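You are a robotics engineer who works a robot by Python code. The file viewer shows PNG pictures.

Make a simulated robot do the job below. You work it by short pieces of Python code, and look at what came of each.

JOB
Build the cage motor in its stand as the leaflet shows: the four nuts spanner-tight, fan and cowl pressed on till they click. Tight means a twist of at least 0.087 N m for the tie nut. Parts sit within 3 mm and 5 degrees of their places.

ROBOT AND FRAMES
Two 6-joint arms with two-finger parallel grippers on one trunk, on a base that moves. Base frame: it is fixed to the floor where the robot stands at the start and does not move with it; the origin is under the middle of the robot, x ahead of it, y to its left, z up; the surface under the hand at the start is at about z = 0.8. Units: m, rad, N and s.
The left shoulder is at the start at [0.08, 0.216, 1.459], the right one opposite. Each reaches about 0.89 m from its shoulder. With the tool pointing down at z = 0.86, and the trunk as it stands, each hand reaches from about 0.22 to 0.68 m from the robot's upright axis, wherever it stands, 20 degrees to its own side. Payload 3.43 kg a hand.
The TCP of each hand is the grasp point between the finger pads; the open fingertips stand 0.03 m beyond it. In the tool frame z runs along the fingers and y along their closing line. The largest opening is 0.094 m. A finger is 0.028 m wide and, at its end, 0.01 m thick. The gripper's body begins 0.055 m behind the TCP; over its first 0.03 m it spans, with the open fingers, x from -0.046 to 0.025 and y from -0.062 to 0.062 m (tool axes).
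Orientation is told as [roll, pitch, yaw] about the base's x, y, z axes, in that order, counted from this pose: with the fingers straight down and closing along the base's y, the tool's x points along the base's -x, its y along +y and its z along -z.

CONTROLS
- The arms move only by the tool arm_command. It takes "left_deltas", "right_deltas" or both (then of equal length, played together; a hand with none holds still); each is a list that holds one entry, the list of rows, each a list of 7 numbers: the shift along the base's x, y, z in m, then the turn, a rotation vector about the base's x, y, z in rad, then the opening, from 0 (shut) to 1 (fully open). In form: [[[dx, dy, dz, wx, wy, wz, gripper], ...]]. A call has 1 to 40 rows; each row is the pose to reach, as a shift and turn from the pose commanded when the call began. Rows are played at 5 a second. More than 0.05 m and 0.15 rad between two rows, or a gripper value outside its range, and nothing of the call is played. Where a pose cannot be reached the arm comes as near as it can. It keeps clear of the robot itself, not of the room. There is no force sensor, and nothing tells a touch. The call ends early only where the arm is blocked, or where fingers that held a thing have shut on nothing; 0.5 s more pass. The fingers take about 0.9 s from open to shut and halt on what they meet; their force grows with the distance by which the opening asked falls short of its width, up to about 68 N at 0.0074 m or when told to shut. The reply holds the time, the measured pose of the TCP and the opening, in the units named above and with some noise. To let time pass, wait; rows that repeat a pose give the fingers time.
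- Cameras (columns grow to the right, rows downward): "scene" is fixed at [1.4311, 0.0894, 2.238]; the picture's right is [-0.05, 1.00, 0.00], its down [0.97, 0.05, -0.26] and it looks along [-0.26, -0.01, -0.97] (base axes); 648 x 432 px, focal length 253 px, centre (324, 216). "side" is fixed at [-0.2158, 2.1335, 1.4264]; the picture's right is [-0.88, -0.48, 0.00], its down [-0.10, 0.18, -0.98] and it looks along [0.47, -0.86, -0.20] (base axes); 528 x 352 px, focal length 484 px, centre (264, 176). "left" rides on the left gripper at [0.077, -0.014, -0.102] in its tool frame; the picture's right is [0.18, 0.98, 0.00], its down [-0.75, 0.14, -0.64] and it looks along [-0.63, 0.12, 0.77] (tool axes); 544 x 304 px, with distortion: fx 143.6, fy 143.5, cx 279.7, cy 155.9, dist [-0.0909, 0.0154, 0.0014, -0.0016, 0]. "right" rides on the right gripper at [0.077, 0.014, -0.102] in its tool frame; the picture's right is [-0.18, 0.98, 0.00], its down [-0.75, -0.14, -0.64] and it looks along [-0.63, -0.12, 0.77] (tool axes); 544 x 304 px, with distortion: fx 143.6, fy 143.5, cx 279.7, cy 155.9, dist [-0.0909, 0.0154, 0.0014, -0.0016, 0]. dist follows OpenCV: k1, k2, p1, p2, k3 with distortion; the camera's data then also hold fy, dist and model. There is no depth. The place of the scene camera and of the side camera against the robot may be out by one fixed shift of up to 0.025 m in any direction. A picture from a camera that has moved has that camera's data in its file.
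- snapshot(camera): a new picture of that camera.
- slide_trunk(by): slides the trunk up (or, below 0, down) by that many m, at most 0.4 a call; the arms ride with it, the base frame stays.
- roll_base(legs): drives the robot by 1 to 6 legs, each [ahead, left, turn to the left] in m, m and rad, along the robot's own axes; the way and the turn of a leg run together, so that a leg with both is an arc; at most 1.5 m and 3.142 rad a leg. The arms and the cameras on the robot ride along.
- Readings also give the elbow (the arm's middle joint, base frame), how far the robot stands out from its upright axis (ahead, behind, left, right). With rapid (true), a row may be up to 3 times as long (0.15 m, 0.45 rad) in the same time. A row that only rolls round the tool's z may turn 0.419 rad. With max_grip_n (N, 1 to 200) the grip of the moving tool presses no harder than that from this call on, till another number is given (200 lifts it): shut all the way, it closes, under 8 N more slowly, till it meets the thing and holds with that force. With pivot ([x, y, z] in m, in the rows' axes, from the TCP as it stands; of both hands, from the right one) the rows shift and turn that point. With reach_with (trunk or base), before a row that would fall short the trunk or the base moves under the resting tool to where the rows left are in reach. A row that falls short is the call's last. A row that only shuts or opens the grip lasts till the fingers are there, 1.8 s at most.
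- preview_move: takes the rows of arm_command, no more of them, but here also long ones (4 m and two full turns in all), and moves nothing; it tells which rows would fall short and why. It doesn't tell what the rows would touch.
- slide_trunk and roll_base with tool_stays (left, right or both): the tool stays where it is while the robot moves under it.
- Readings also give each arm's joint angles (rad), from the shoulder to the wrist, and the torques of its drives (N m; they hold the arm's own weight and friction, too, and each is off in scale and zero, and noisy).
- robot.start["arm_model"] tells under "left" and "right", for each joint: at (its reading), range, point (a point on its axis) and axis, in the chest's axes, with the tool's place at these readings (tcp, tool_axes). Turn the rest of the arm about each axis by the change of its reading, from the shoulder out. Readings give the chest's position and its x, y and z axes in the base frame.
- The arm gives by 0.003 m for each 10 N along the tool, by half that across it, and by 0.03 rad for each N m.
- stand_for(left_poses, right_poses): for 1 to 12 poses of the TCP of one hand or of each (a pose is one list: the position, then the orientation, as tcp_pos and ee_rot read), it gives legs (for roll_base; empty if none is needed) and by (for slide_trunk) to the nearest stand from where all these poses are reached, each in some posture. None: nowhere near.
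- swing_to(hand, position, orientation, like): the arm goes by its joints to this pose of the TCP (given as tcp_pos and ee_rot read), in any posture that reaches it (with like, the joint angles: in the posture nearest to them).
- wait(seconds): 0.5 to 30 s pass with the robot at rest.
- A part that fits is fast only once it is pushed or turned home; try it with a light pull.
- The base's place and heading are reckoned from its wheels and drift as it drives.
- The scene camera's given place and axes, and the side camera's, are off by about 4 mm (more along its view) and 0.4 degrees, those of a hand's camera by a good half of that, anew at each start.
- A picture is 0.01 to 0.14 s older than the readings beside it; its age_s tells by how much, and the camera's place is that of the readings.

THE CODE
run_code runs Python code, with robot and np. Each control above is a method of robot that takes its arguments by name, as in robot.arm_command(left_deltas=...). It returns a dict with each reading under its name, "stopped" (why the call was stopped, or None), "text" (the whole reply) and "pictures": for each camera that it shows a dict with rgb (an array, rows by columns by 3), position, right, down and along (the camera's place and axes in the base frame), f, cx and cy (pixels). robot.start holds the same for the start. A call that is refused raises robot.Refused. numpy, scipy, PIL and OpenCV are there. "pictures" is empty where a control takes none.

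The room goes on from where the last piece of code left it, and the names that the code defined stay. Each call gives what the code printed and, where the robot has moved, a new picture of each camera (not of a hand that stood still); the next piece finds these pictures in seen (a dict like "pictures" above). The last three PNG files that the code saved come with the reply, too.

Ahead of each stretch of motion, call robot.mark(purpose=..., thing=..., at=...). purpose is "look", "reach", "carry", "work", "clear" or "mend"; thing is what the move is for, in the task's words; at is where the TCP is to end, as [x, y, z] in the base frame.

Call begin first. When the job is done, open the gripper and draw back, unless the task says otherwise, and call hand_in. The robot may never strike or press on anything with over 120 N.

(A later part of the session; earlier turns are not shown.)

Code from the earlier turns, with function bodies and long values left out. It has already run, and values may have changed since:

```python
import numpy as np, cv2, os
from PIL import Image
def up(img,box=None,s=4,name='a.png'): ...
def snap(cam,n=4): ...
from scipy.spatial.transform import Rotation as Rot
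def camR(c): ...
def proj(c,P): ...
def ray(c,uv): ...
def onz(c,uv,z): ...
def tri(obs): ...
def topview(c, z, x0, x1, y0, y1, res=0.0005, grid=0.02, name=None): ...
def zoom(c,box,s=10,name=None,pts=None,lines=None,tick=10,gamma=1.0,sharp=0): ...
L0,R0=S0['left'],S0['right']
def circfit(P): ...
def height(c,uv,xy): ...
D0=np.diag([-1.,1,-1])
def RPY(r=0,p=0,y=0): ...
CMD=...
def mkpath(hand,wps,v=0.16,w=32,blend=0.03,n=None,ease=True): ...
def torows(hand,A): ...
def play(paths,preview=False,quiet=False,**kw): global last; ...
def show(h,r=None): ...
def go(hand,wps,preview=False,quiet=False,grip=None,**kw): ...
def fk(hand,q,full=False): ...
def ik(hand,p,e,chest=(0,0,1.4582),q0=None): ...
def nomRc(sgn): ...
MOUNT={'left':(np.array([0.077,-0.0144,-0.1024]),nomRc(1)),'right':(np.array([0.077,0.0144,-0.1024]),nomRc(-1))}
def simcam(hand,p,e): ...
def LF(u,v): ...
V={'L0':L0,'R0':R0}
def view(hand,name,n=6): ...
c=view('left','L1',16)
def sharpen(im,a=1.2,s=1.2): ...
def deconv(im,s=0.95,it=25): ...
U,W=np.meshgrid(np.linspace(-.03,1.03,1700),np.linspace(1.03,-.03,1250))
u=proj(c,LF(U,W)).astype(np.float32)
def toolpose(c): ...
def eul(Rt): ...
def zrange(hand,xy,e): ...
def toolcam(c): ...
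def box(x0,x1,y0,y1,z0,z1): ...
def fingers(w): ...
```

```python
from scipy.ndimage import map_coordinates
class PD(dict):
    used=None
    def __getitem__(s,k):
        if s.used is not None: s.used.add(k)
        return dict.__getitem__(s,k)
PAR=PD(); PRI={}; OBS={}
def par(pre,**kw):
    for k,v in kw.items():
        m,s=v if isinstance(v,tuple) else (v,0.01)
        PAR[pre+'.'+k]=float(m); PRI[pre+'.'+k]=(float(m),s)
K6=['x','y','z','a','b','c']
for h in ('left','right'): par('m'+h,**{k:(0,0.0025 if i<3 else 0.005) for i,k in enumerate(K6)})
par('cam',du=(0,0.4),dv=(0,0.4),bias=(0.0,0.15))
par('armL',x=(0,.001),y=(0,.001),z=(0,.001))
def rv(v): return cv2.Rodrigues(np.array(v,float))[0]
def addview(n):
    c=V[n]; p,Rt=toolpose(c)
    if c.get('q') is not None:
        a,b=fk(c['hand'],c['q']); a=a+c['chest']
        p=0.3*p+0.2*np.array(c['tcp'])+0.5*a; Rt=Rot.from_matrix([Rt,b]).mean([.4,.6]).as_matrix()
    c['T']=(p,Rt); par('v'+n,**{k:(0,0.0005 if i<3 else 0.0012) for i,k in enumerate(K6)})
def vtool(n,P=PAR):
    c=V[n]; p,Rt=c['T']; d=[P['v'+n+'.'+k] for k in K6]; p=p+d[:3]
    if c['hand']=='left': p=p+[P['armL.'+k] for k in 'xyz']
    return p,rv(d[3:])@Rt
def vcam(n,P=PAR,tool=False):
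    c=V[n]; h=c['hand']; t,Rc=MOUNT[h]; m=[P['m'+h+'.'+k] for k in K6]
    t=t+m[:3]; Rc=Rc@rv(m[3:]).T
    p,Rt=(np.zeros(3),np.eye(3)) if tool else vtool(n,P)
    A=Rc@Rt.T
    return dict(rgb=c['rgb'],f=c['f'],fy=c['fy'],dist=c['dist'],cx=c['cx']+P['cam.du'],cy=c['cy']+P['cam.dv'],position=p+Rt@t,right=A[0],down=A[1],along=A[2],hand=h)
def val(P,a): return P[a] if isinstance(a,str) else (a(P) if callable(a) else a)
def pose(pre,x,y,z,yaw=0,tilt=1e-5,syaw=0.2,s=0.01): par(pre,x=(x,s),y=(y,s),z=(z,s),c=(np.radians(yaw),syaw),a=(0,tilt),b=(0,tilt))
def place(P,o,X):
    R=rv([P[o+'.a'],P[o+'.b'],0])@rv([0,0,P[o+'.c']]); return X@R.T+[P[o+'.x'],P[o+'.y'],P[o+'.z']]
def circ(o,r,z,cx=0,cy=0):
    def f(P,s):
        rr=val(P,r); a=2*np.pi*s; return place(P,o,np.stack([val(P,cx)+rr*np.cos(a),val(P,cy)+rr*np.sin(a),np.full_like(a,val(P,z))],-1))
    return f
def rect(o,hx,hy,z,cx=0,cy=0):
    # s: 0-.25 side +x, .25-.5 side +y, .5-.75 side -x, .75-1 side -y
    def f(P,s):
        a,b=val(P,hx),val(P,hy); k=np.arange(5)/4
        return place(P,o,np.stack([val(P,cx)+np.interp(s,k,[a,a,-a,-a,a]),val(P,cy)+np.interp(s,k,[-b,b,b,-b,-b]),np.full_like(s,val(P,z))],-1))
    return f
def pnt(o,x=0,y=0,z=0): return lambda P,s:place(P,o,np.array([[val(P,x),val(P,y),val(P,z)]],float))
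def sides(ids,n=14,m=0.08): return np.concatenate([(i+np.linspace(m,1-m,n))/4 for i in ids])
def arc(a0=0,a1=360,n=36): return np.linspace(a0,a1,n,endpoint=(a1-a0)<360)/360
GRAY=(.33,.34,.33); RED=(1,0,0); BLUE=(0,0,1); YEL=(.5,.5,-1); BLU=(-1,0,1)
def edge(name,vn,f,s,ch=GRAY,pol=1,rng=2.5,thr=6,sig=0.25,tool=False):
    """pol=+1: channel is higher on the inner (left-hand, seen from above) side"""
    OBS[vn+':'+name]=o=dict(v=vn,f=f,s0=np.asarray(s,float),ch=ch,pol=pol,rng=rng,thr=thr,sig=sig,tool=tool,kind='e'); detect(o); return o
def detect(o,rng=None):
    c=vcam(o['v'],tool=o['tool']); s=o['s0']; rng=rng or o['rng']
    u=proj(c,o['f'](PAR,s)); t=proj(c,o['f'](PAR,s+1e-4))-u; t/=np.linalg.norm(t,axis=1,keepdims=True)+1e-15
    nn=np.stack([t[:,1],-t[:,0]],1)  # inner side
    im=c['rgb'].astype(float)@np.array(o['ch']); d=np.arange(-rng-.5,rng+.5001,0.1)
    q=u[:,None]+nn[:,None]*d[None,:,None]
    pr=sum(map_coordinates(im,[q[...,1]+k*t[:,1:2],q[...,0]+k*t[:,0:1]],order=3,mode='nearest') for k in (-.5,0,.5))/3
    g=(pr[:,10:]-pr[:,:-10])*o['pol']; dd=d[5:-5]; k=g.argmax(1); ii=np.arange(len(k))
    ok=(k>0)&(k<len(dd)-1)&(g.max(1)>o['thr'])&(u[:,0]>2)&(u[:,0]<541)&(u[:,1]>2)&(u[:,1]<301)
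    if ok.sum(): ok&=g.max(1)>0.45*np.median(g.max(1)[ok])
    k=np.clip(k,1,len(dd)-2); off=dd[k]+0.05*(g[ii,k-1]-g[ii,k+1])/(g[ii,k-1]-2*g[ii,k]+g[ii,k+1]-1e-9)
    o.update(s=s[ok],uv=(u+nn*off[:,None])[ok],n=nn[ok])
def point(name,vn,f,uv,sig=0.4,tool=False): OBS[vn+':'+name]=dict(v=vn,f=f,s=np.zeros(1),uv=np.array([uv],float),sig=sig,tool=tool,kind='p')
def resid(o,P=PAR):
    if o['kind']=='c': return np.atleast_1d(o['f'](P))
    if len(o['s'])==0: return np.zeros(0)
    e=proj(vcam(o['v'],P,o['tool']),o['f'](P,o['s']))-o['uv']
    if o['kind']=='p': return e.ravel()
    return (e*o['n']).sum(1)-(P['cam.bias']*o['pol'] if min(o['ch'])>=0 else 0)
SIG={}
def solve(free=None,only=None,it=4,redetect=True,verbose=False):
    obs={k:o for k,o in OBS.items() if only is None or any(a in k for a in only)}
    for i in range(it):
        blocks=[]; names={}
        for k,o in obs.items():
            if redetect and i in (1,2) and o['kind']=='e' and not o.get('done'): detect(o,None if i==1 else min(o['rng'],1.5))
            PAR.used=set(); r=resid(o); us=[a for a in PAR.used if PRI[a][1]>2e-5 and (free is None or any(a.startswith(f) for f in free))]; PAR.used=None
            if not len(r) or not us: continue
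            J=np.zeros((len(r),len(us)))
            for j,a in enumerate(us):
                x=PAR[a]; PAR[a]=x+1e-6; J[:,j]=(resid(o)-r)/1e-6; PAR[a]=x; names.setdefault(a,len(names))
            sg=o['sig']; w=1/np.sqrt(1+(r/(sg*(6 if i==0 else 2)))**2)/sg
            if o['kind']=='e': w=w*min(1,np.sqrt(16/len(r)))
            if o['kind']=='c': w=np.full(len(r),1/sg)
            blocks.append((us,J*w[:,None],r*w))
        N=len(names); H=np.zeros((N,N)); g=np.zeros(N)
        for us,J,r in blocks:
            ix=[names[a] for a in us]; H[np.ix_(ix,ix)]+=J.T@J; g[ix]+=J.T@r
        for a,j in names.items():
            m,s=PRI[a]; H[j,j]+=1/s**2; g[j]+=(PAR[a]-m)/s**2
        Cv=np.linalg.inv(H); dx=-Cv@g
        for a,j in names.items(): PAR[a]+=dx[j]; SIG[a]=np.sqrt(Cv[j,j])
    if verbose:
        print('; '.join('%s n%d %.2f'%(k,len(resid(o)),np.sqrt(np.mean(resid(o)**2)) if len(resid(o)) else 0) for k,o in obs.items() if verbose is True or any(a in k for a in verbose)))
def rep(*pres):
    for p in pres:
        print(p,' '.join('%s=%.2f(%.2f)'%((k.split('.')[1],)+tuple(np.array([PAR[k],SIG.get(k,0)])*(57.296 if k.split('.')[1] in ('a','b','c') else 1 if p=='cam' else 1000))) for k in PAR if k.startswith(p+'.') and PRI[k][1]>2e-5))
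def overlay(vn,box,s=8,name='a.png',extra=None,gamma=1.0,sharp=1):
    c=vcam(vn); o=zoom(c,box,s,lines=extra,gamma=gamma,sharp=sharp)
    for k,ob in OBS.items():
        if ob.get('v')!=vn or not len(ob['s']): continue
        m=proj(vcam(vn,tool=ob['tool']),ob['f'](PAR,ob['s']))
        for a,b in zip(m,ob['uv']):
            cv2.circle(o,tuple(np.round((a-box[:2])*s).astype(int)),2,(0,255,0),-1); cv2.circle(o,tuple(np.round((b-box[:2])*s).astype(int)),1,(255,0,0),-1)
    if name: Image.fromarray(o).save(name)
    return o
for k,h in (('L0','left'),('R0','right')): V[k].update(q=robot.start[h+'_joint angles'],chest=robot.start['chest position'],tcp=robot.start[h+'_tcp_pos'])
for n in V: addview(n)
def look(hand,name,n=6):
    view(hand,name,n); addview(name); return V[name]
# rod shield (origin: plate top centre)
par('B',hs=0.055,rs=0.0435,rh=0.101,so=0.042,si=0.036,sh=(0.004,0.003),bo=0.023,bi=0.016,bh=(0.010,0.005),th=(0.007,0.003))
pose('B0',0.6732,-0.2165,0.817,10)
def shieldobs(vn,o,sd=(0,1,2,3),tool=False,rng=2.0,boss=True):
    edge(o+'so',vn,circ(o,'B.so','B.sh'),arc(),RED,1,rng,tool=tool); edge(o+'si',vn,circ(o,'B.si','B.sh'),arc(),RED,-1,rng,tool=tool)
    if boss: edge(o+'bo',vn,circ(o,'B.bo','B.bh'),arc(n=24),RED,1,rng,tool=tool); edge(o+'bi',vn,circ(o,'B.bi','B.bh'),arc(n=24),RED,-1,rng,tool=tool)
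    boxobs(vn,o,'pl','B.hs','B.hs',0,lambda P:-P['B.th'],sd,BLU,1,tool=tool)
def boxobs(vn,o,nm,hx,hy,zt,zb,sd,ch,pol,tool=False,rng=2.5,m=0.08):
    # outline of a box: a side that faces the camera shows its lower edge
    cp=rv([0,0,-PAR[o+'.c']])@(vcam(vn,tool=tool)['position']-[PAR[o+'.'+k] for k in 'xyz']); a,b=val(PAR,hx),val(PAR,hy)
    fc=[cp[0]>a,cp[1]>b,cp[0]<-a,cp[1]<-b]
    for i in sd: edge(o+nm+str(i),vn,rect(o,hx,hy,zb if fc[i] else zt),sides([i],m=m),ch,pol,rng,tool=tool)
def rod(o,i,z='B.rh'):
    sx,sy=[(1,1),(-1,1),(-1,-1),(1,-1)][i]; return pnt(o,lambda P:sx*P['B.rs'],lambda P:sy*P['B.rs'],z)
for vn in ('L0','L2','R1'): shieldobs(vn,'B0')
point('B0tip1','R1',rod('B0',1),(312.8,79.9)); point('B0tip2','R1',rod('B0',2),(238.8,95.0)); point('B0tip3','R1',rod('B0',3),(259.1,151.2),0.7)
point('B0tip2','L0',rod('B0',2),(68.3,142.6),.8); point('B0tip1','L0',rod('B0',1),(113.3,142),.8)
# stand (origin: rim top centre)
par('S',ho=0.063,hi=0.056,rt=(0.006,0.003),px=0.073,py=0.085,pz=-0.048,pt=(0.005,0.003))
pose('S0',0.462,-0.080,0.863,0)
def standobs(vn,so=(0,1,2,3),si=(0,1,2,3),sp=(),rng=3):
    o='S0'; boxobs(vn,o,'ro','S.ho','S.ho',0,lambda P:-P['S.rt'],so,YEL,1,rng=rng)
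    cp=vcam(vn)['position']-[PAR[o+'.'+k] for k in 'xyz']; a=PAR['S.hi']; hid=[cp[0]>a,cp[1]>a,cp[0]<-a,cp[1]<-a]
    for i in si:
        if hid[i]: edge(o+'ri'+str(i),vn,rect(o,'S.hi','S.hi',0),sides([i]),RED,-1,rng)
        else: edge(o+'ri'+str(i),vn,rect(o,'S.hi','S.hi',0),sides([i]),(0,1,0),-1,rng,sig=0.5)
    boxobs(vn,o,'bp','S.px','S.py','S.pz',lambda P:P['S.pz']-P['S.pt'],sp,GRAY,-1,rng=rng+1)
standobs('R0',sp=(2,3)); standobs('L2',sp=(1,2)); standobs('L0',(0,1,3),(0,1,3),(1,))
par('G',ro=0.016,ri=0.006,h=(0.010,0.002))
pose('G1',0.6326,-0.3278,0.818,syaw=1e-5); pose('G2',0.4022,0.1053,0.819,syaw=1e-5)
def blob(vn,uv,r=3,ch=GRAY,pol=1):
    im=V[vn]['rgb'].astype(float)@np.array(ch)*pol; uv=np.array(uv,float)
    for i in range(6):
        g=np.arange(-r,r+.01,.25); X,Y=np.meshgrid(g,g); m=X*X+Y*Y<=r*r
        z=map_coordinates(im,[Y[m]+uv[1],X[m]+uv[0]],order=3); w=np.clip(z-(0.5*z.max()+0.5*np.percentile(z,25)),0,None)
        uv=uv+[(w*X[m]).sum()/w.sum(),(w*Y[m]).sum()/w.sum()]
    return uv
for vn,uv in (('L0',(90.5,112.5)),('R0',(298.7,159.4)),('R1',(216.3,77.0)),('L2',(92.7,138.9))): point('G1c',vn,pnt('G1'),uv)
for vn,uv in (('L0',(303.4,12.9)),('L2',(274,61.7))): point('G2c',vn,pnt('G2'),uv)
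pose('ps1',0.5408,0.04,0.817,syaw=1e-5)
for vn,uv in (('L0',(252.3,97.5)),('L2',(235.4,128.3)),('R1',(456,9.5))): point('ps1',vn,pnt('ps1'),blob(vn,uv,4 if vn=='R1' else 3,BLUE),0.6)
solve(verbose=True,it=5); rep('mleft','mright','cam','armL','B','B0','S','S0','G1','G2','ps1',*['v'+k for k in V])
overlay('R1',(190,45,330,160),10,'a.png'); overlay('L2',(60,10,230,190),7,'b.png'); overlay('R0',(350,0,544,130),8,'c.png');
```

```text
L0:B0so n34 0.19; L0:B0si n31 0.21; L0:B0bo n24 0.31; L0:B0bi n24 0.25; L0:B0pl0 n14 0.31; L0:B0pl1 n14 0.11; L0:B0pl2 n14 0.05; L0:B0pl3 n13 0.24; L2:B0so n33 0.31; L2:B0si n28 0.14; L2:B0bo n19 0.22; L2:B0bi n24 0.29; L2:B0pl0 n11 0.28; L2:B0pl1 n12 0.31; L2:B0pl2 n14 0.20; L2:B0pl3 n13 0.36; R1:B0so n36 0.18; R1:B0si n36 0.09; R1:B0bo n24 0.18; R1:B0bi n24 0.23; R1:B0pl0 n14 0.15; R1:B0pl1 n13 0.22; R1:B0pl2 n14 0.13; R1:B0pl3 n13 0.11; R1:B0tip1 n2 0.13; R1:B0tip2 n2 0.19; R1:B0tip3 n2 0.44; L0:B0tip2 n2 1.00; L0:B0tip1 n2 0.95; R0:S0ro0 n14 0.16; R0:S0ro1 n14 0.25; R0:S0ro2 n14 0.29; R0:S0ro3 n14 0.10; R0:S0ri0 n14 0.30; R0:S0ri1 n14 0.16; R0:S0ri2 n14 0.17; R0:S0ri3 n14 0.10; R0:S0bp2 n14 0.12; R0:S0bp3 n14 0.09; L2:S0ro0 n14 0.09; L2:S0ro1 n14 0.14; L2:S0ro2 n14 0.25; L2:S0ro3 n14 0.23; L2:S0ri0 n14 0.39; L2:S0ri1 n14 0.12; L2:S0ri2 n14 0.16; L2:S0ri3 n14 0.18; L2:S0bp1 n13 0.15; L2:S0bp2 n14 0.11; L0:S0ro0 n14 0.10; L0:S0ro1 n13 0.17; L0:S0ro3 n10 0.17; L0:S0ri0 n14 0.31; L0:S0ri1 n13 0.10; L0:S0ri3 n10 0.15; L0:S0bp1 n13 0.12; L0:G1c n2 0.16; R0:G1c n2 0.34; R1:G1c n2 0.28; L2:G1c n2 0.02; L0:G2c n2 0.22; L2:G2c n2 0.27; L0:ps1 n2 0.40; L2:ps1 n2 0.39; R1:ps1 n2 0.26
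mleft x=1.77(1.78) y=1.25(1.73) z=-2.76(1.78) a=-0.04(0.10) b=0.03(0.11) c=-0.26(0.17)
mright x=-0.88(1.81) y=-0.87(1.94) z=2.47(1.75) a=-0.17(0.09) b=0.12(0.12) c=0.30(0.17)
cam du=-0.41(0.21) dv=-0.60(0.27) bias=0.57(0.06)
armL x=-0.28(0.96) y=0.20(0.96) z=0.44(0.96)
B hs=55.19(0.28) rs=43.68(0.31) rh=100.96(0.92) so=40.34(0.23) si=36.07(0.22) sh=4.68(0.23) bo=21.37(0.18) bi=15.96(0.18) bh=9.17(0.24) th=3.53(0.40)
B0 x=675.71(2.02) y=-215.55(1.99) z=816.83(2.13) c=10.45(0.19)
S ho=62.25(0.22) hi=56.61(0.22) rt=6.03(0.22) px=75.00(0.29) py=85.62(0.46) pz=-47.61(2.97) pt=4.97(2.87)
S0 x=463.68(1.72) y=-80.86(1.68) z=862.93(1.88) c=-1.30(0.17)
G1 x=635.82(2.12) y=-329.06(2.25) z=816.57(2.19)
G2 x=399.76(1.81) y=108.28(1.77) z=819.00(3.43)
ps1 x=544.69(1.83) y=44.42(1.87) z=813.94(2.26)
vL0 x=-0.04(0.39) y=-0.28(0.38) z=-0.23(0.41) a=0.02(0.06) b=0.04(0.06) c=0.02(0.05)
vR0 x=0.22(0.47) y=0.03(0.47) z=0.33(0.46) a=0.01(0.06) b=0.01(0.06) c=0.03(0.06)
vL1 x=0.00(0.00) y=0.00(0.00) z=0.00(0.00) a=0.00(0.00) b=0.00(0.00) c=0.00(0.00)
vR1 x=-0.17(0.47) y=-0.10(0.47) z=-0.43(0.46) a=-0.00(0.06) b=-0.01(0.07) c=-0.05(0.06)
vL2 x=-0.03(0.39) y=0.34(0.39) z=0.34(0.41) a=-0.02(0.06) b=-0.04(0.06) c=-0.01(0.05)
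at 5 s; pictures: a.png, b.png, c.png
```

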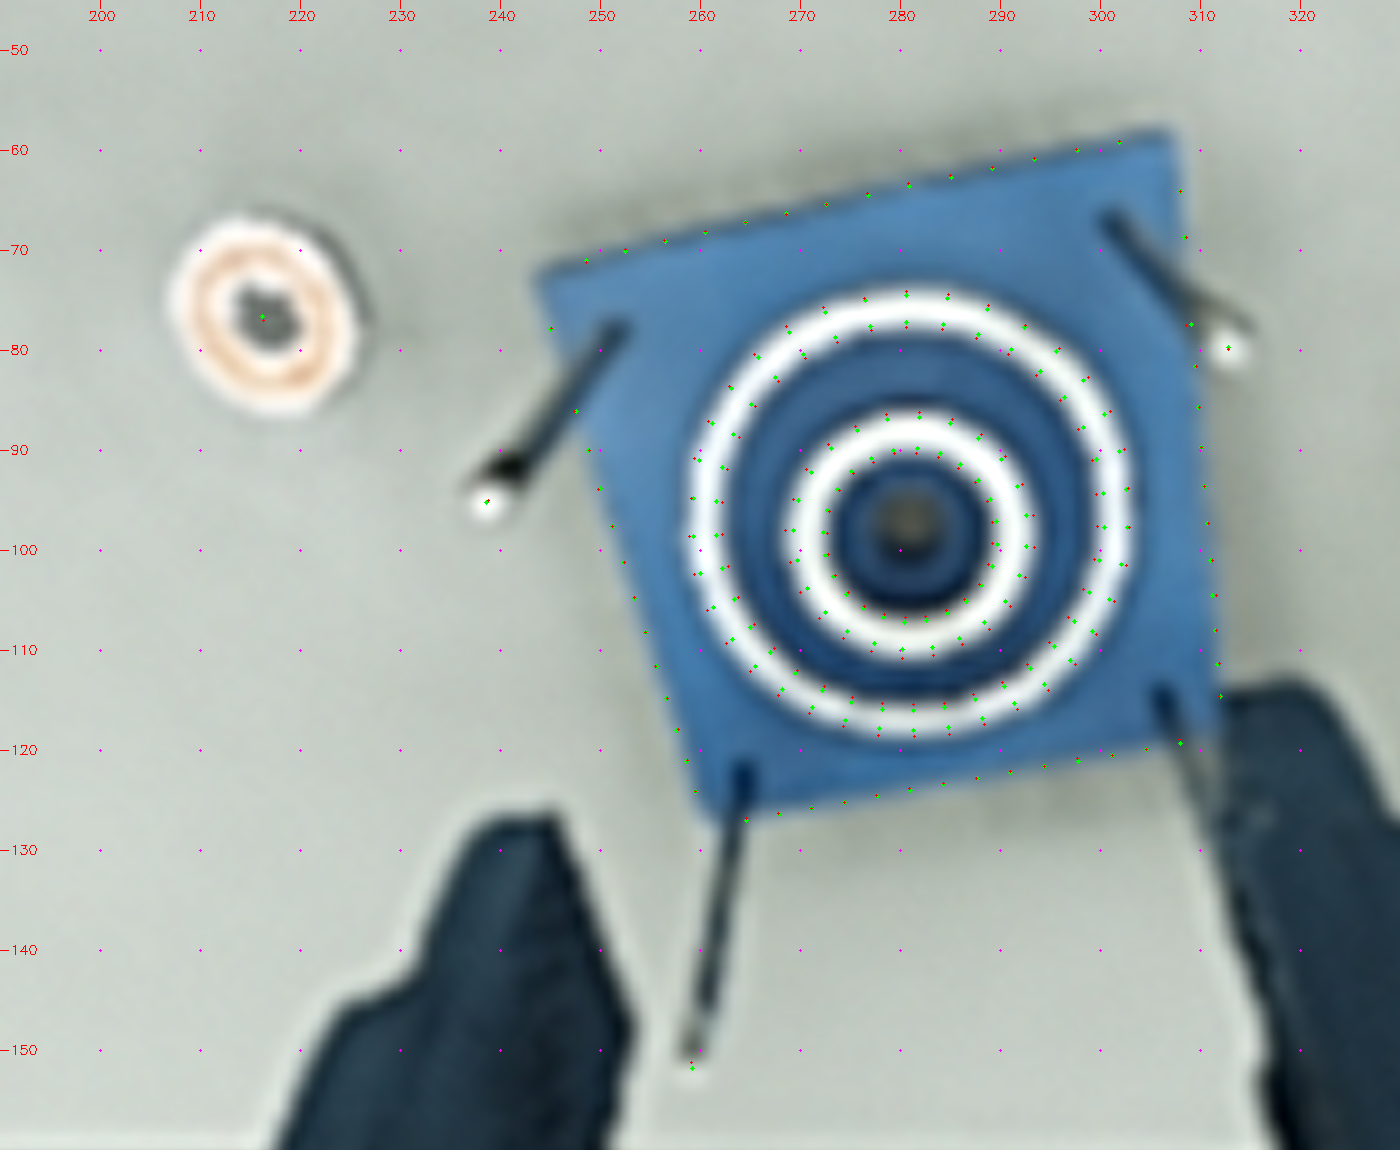

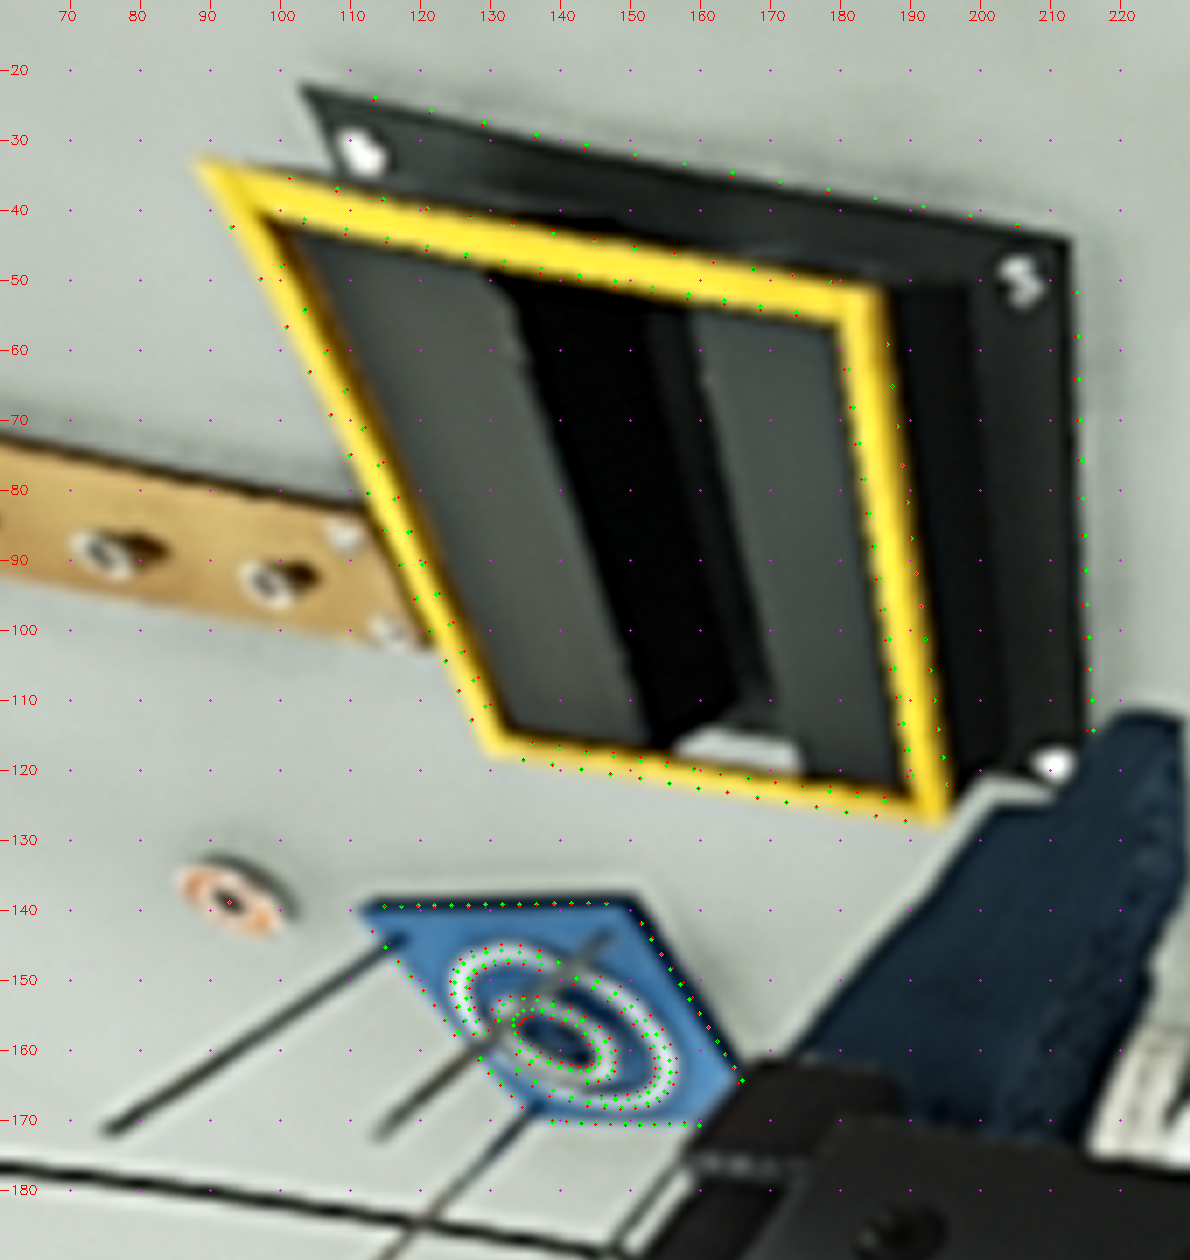

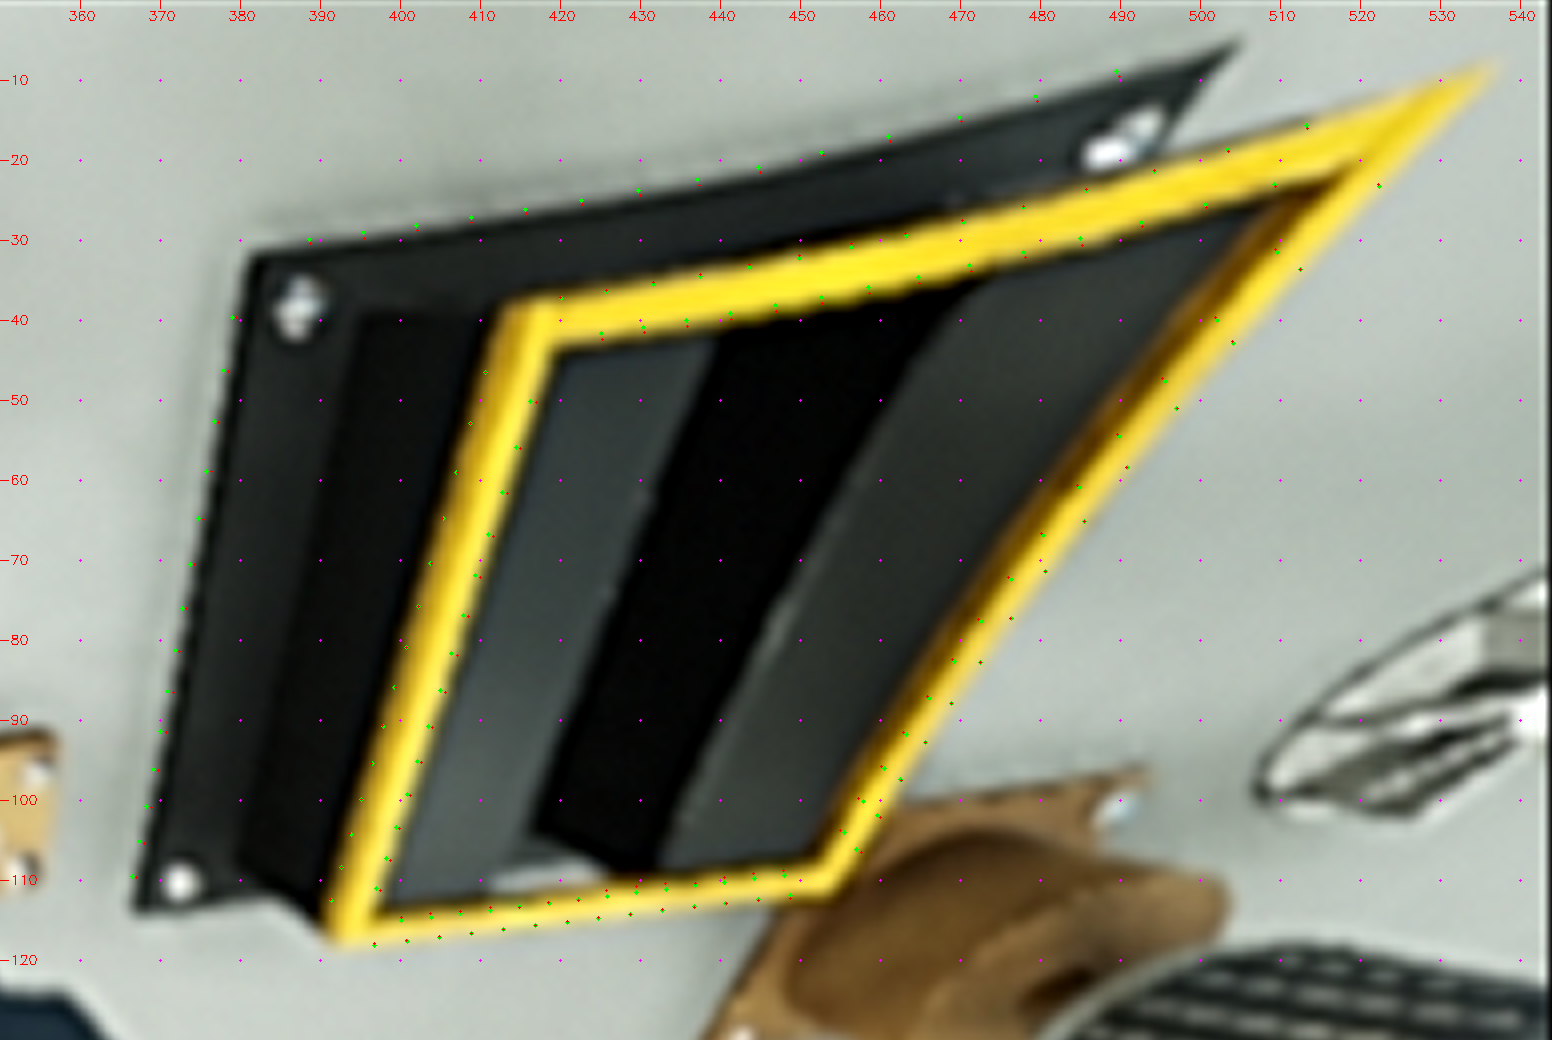

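```python
par('cam',du=(-0.5,0.1),dv=(-0.5,0.1),bias=(0.5,0.15))
par('F',e=(0.002,0.003),hx=(0.014,0.0004),z=(0.030,0.0004),hz=(-0.055,0.005),hxx=(0.02,0.005),s1=0.021,s2=0.039,sz=-0.06)
def seg(a,b): return lambda P,s:np.array(a(P))[None]*(1-s[:,None])+np.array(b(P))[None]*s[:,None]
def autopol(name,vn,f,s,dark,rng=3.5,sig=0.25,thr=20,tool=True,ch=RED):
    c=vcam(vn,tool=tool); m=np.array([.5]); u=proj(c,f(PAR,m))[0]; t=proj(c,f(PAR,m+.01))[0]-u; nn=np.array([t[1],-t[0]])
    pol=-1 if (proj(c,np.array([dark]))[0]-u)@nn>0 else 1
    return edge(name,vn,f,s,ch,pol,rng,thr,sig,tool)
def fingerobs(vn,w,rng=3.5,which=(1,-1)):
    for sg in which:
        Y=lambda P,sg=sg:sg*(w/2+P['F.e']); dk=(0,sg*(w/2+0.009),0.022)
        autopol('Fb%d'%sg,vn,seg(lambda P,Y=Y:(-.011,Y(P),P['F.z']),lambda P,Y=Y:(.011,Y(P),P['F.z'])),np.linspace(0,1,12),dk,rng)
        autopol('Fn%d'%sg,vn,seg(lambda P,Y=Y,sg=sg:(P['F.hx'],Y(P)+sg*.002,P['F.z']),lambda P,Y=Y,sg=sg:(P['F.hx'],Y(P)+sg*.005,P['F.z'])),np.linspace(0,1,4),dk,rng)
        autopol('Ff%d'%sg,vn,seg(lambda P,Y=Y:(-P['F.hx'],Y(P),.026),lambda P,Y=Y:(-P['F.hx'],Y(P),.012)),np.linspace(0,1,7),dk,rng)
def housing(vn):
    autopol('Fh',vn,seg(lambda P:(P['F.hxx'],-.022,P['F.hz']),lambda P:(P['F.hxx'],.022,P['F.hz'])),np.linspace(.15,.85,16),(0.02,0,-0.07),6)
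fingerobs('L1',.0941); fingerobs('L0',.0941); fingerobs('R0',.094); fingerobs('R1',.0618)
for vn in ('L1','R0','R1'): housing(vn)
for vn,uvs in (('L1',[(188.5,186.5),(232.5,192),(331.3,202.8),(364.3,205.8)]),('R0',[(184.2,211.2),(220.6,208.2),(328.2,197),(375.8,190.8)])):
    for uv,(sg,k) in zip(uvs,[(-1,'F.s2'),(-1,'F.s1'),(1,'F.s1'),(1,'F.s2')]):
        point('Fs%d%s'%(sg,k),vn,lambda P,s,sg=sg,k=k:np.array([[P['F.hxx'],sg*P[k],P['F.sz']]]),uv,0.5,True)
solve(verbose=[':F'],it=5); rep('mleft','mright','cam','armL','F','B','B0','S','S0','G1','G2')
overlay('R1',(190,100,400,220),7,'a.png'); overlay('L1',(170,100,380,220),7,'b.png');
```

```text
L1:Fb1 n8 0.71; L1:Fn1 n4 0.05; L1:Ff1 n2 0.17; L1:Fb-1 n9 0.36; L1:Fn-1 n4 0.13; L1:Ff-1 n7 0.34; L0:Fb1 n12 0.09; L0:Fn1 n4 0.07; L0:Ff1 n7 0.15; L0:Fb-1 n12 0.20; L0:Fn-1 n4 0.17; L0:Ff-1 n0 0.00; R0:Fb1 n12 0.12; R0:Fn1 n4 0.18; R0:Ff1 n7 0.18; R0:Fb-1 n8 0.12; R0:Fn-1 n0 0.00; R0:Ff-1 n7 0.08; R1:Fb1 n5 1.20; R1:Fn1 n4 0.04; R1:Ff1 n7 0.13; R1:Fb-1 n12 0.07; R1:Fn-1 n4 0.17; R1:Ff-1 n7 0.11; L1:Fh n16 0.23; R0:Fh n16 0.15; R1:Fh n10 0.60; L1:Fs-1F.s2 n2 0.13; L1:Fs-1F.s1 n2 0.22; L1:Fs1F.s1 n2 0.38; L1:Fs1F.s2 n2 0.07; R0:Fs-1F.s2 n2 0.08; R0:Fs-1F.s1 n2 0.18; R0:Fs1F.s1 n2 0.07; R0:Fs1F.s2 n2 0.28
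mleft x=-1.30(0.32) y=2.22(0.20) z=3.54(0.60) a=-0.00(0.07) b=-0.01(0.08) c=-0.32(0.06)
mright x=-4.82(0.35) y=-2.13(0.20) z=8.00(0.60) a=-0.18(0.06) b=0.10(0.08) c=0.28(0.06)
cam du=-0.52(0.09) dv=-0.54(0.10) bias=0.65(0.06)
armL x=-0.00(0.60) y=-0.43(0.79) z=0.85(0.60)
F e=0.34(0.17) hx=13.78(0.09) z=29.66(0.39) hz=-55.33(0.65) hxx=23.56(0.52) s1=21.82(0.24) s2=39.67(0.41) sz=-63.81(0.62)
B hs=55.34(0.21) rs=43.82(0.27) rh=101.20(0.81) so=40.29(0.19) si=36.34(0.19) sh=4.64(0.22) bo=21.26(0.17) bi=16.18(0.17) bh=9.17(0.22) th=3.59(0.38)
B0 x=680.14(0.72) y=-215.80(0.48) z=810.53(1.16) c=10.51(0.12)
S ho=62.42(0.15) hi=56.88(0.16) rt=6.06(0.21) px=75.31(0.21) py=85.99(0.37) pz=-47.78(2.95) pt=4.98(2.87)
S0 x=467.46(0.54) y=-81.01(0.53) z=856.57(0.94) c=-1.24(0.07)
G1 x=640.20(0.85) y=-329.61(0.87) z=810.33(1.35)
G2 x=403.23(0.76) y=108.52(0.98) z=812.84(3.06)
at 5 s; pictures: a.png, b.png
```

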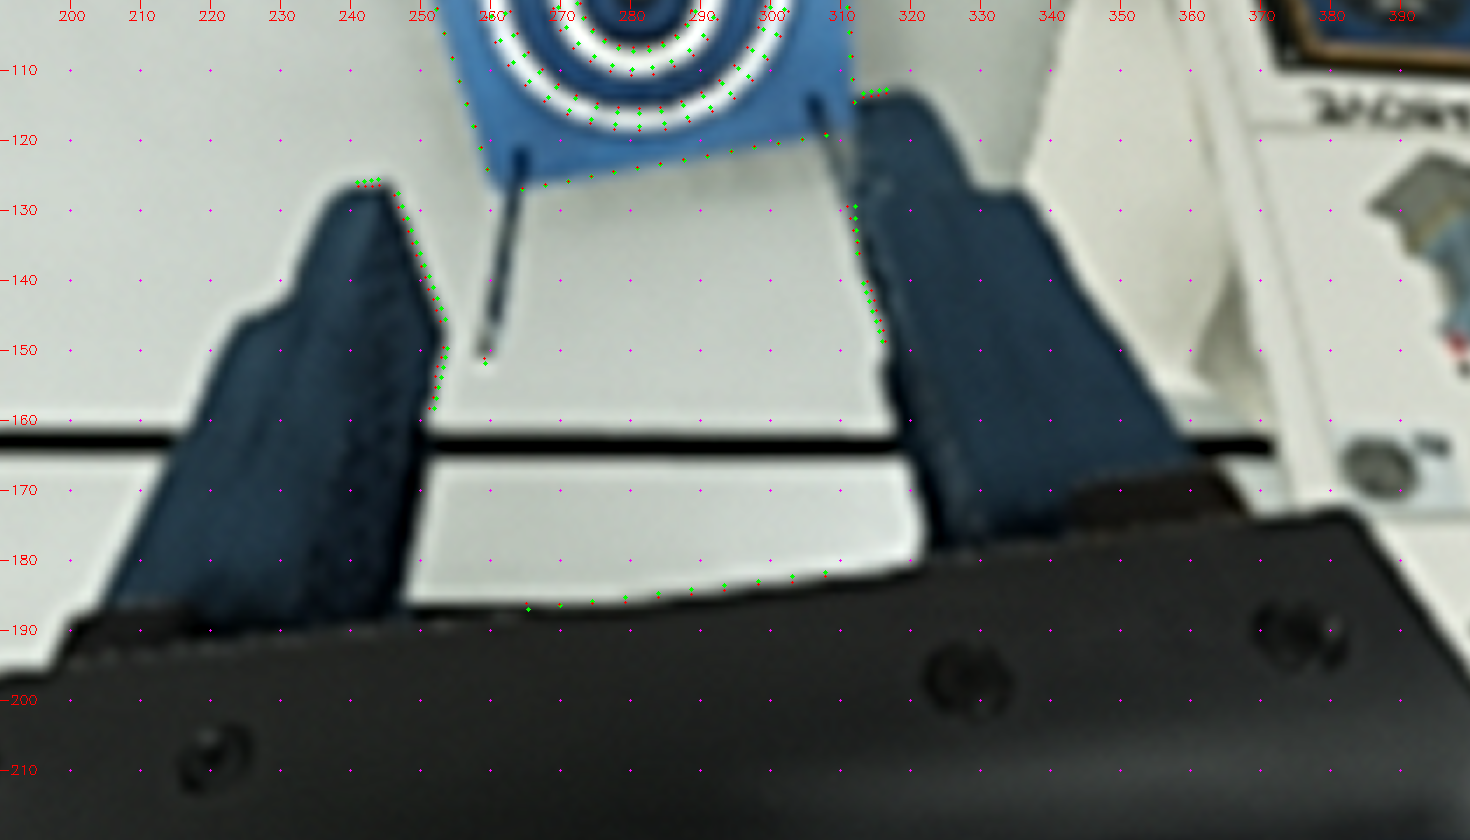

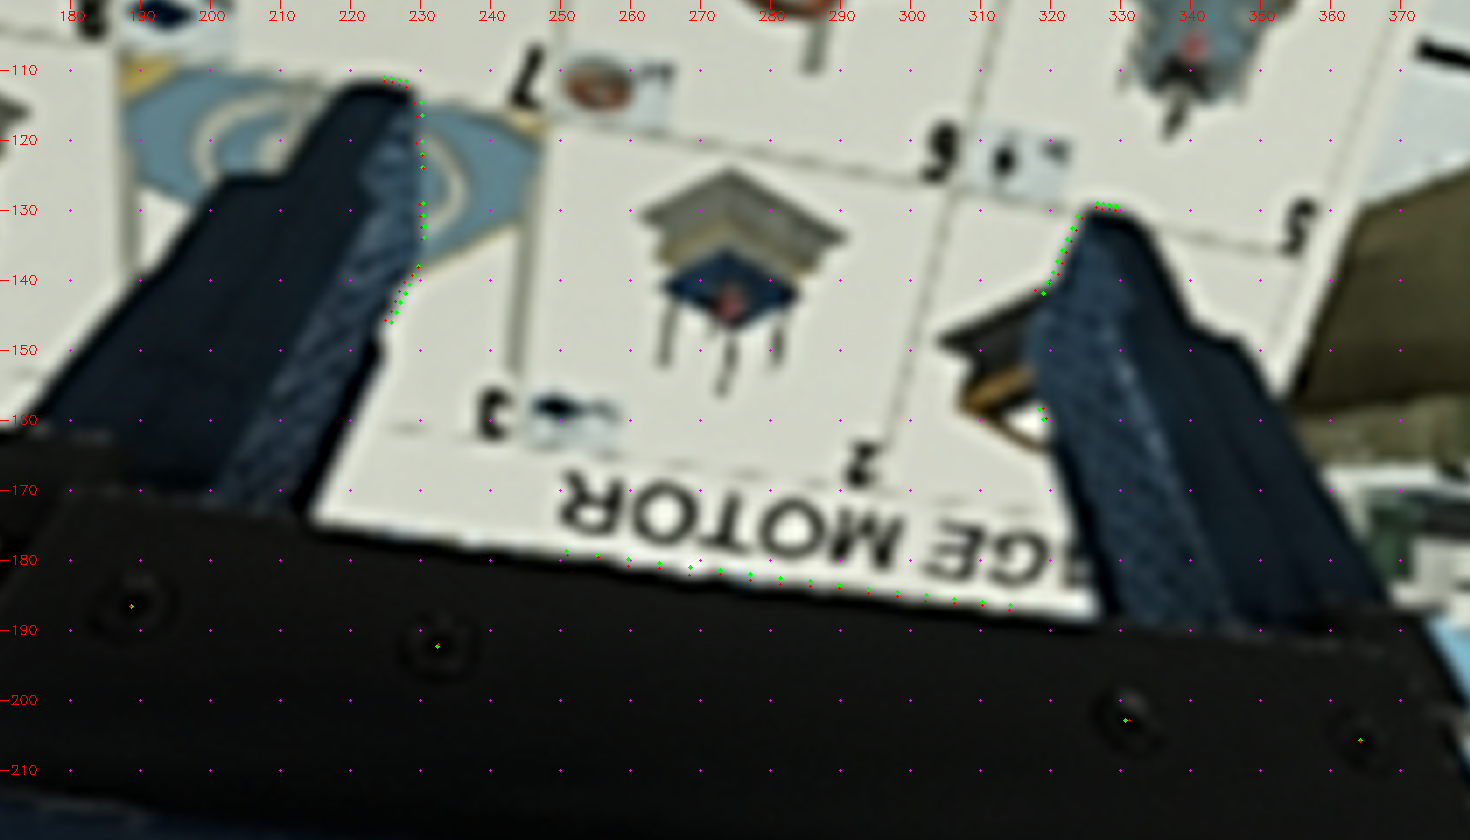

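```python
for h in ('left','right'):
    PRI['m'+h+'.x']=(0,0.006); PRI['m'+h+'.z']=(0,0.008)
for k in ('R1:Fb1','R1:Fh','L1:Fb1','L1:Ff1'): OBS.pop(k)
for o in OBS.values(): o['done']=True
def trunk(by,**kw):
    global last
    z0=last['chest position'][2]
    r=robot.slide_trunk(by=by,**kw); last=r
    st=kw.get('tool_stays')
    for h in CMD:
        if st not in (h,'both'): CMD[h]['p']=CMD[h]['p']+[0,0,by]
    print('chest',r['chest position'],'moved',r['chest position'][2]-z0,r['stopped'],r['chest axes'])
    for h in CMD: show(h)
robot.mark(purpose='reach',thing='end shield with the tie rods',at=[0.673,-0.217,0.841])
trunk(-0.10)
look('right','R2');look('left','L3')
shieldobs('R2','B0',sd=(1,2,3),rng=3); shieldobs('L3','B0',sd=(2,3),boss=False); standobs('L3',(1,2,3),(1,2,3),(2,))
solve(verbose=['R2','L3']); rep('mleft','mright','F','B','B0','S','S0','vR2','vL3')
overlay('R2',(160,60,360,190),8,'a.png'); overlay('L3',(0,30,280,220),6,'b.png');
```

```text
chest [-0.0003, -0.001, 1.3568] moved -0.10139999999999993 None [[1.0, 0.0, 0.0001], [0.0, 1.0, 0.0], [-0.0001, 0.0, 1.0]]
t 7.0 left cmd [0.45  0.125 0.89 ] [0. 0. 0.] d(mm) [ 0.2 -1.5  1.4] rot [ 0.06  0.   -0.06] open 0.0941 tau [-0.07, 11.35, -0.59, 5.3, 0.16, -0.06, 0.13]
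t 7.0 right cmd [ 0.667 -0.218  0.89 ] [ 0.  0. 10.] d(mm) [0.9 0.1 1.5] rot [-0.11  0.17 10.03] open 0.0618 tau [0.15, 19.24, -0.22, 6.74, 0.04, -0.14, 0.03]
R2:B0so n36 0.25; R2:B0si n36 0.14; R2:B0bo n24 0.18; R2:B0bi n24 0.10; R2:B0pl1 n6 0.42; R2:B0pl2 n14 0.17; R2:B0pl3 n8 0.24; L3:B0so n29 0.31; L3:B0si n27 0.14; L3:B0pl2 n14 0.29; L3:B0pl3 n11 0.70; L3:S0ro1 n14 0.12; L3:S0ro2 n9 0.36; L3:S0ro3 n8 0.27; L3:S0ri1 n14 0.16; L3:S0ri2 n9 0.18; L3:S0ri3 n8 0.18; L3:S0bp2 n11 0.11
mleft x=-1.44(0.33) y=2.15(0.18) z=3.93(0.65) a=-0.03(0.06) b=-0.01(0.07) c=-0.34(0.06)
mright x=-4.99(0.36) y=-2.01(0.19) z=8.43(0.65) a=-0.12(0.06) b=0.11(0.08) c=0.30(0.06)
F e=0.19(0.18) hx=13.84(0.09) z=29.91(0.40) hz=-54.73(0.67) hxx=23.24(0.49) s1=21.90(0.23) s2=39.81(0.39) sz=-63.28(0.64)
B hs=55.45(0.17) rs=43.90(0.25) rh=101.40(0.76) so=40.10(0.14) si=36.61(0.13) sh=4.41(0.16) bo=21.18(0.11) bi=16.54(0.10) bh=9.29(0.18) th=3.42(0.29)
B0 x=680.41(0.57) y=-216.01(0.34) z=809.41(0.95) c=10.45(0.10)
S ho=62.46(0.12) hi=57.10(0.13) rt=5.68(0.14) px=75.55(0.18) py=86.19(0.33) pz=-47.82(2.94) pt=4.98(2.87)
S0 x=467.53(0.50) y=-81.05(0.47) z=855.69(0.86) c=-1.23(0.06)
vR2 x=0.17(0.34) y=-0.07(0.34) z=0.19(0.36) a=-0.01(0.07) b=-0.00(0.07) c=-0.02(0.06)
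vL3 x=0.00(0.31) y=0.58(0.33) z=0.29(0.38) a=-0.03(0.05) b=-0.03(0.05) c=0.03(0.05)
at 7 s; pictures: scene, right, left, side, a.png, b.png
```

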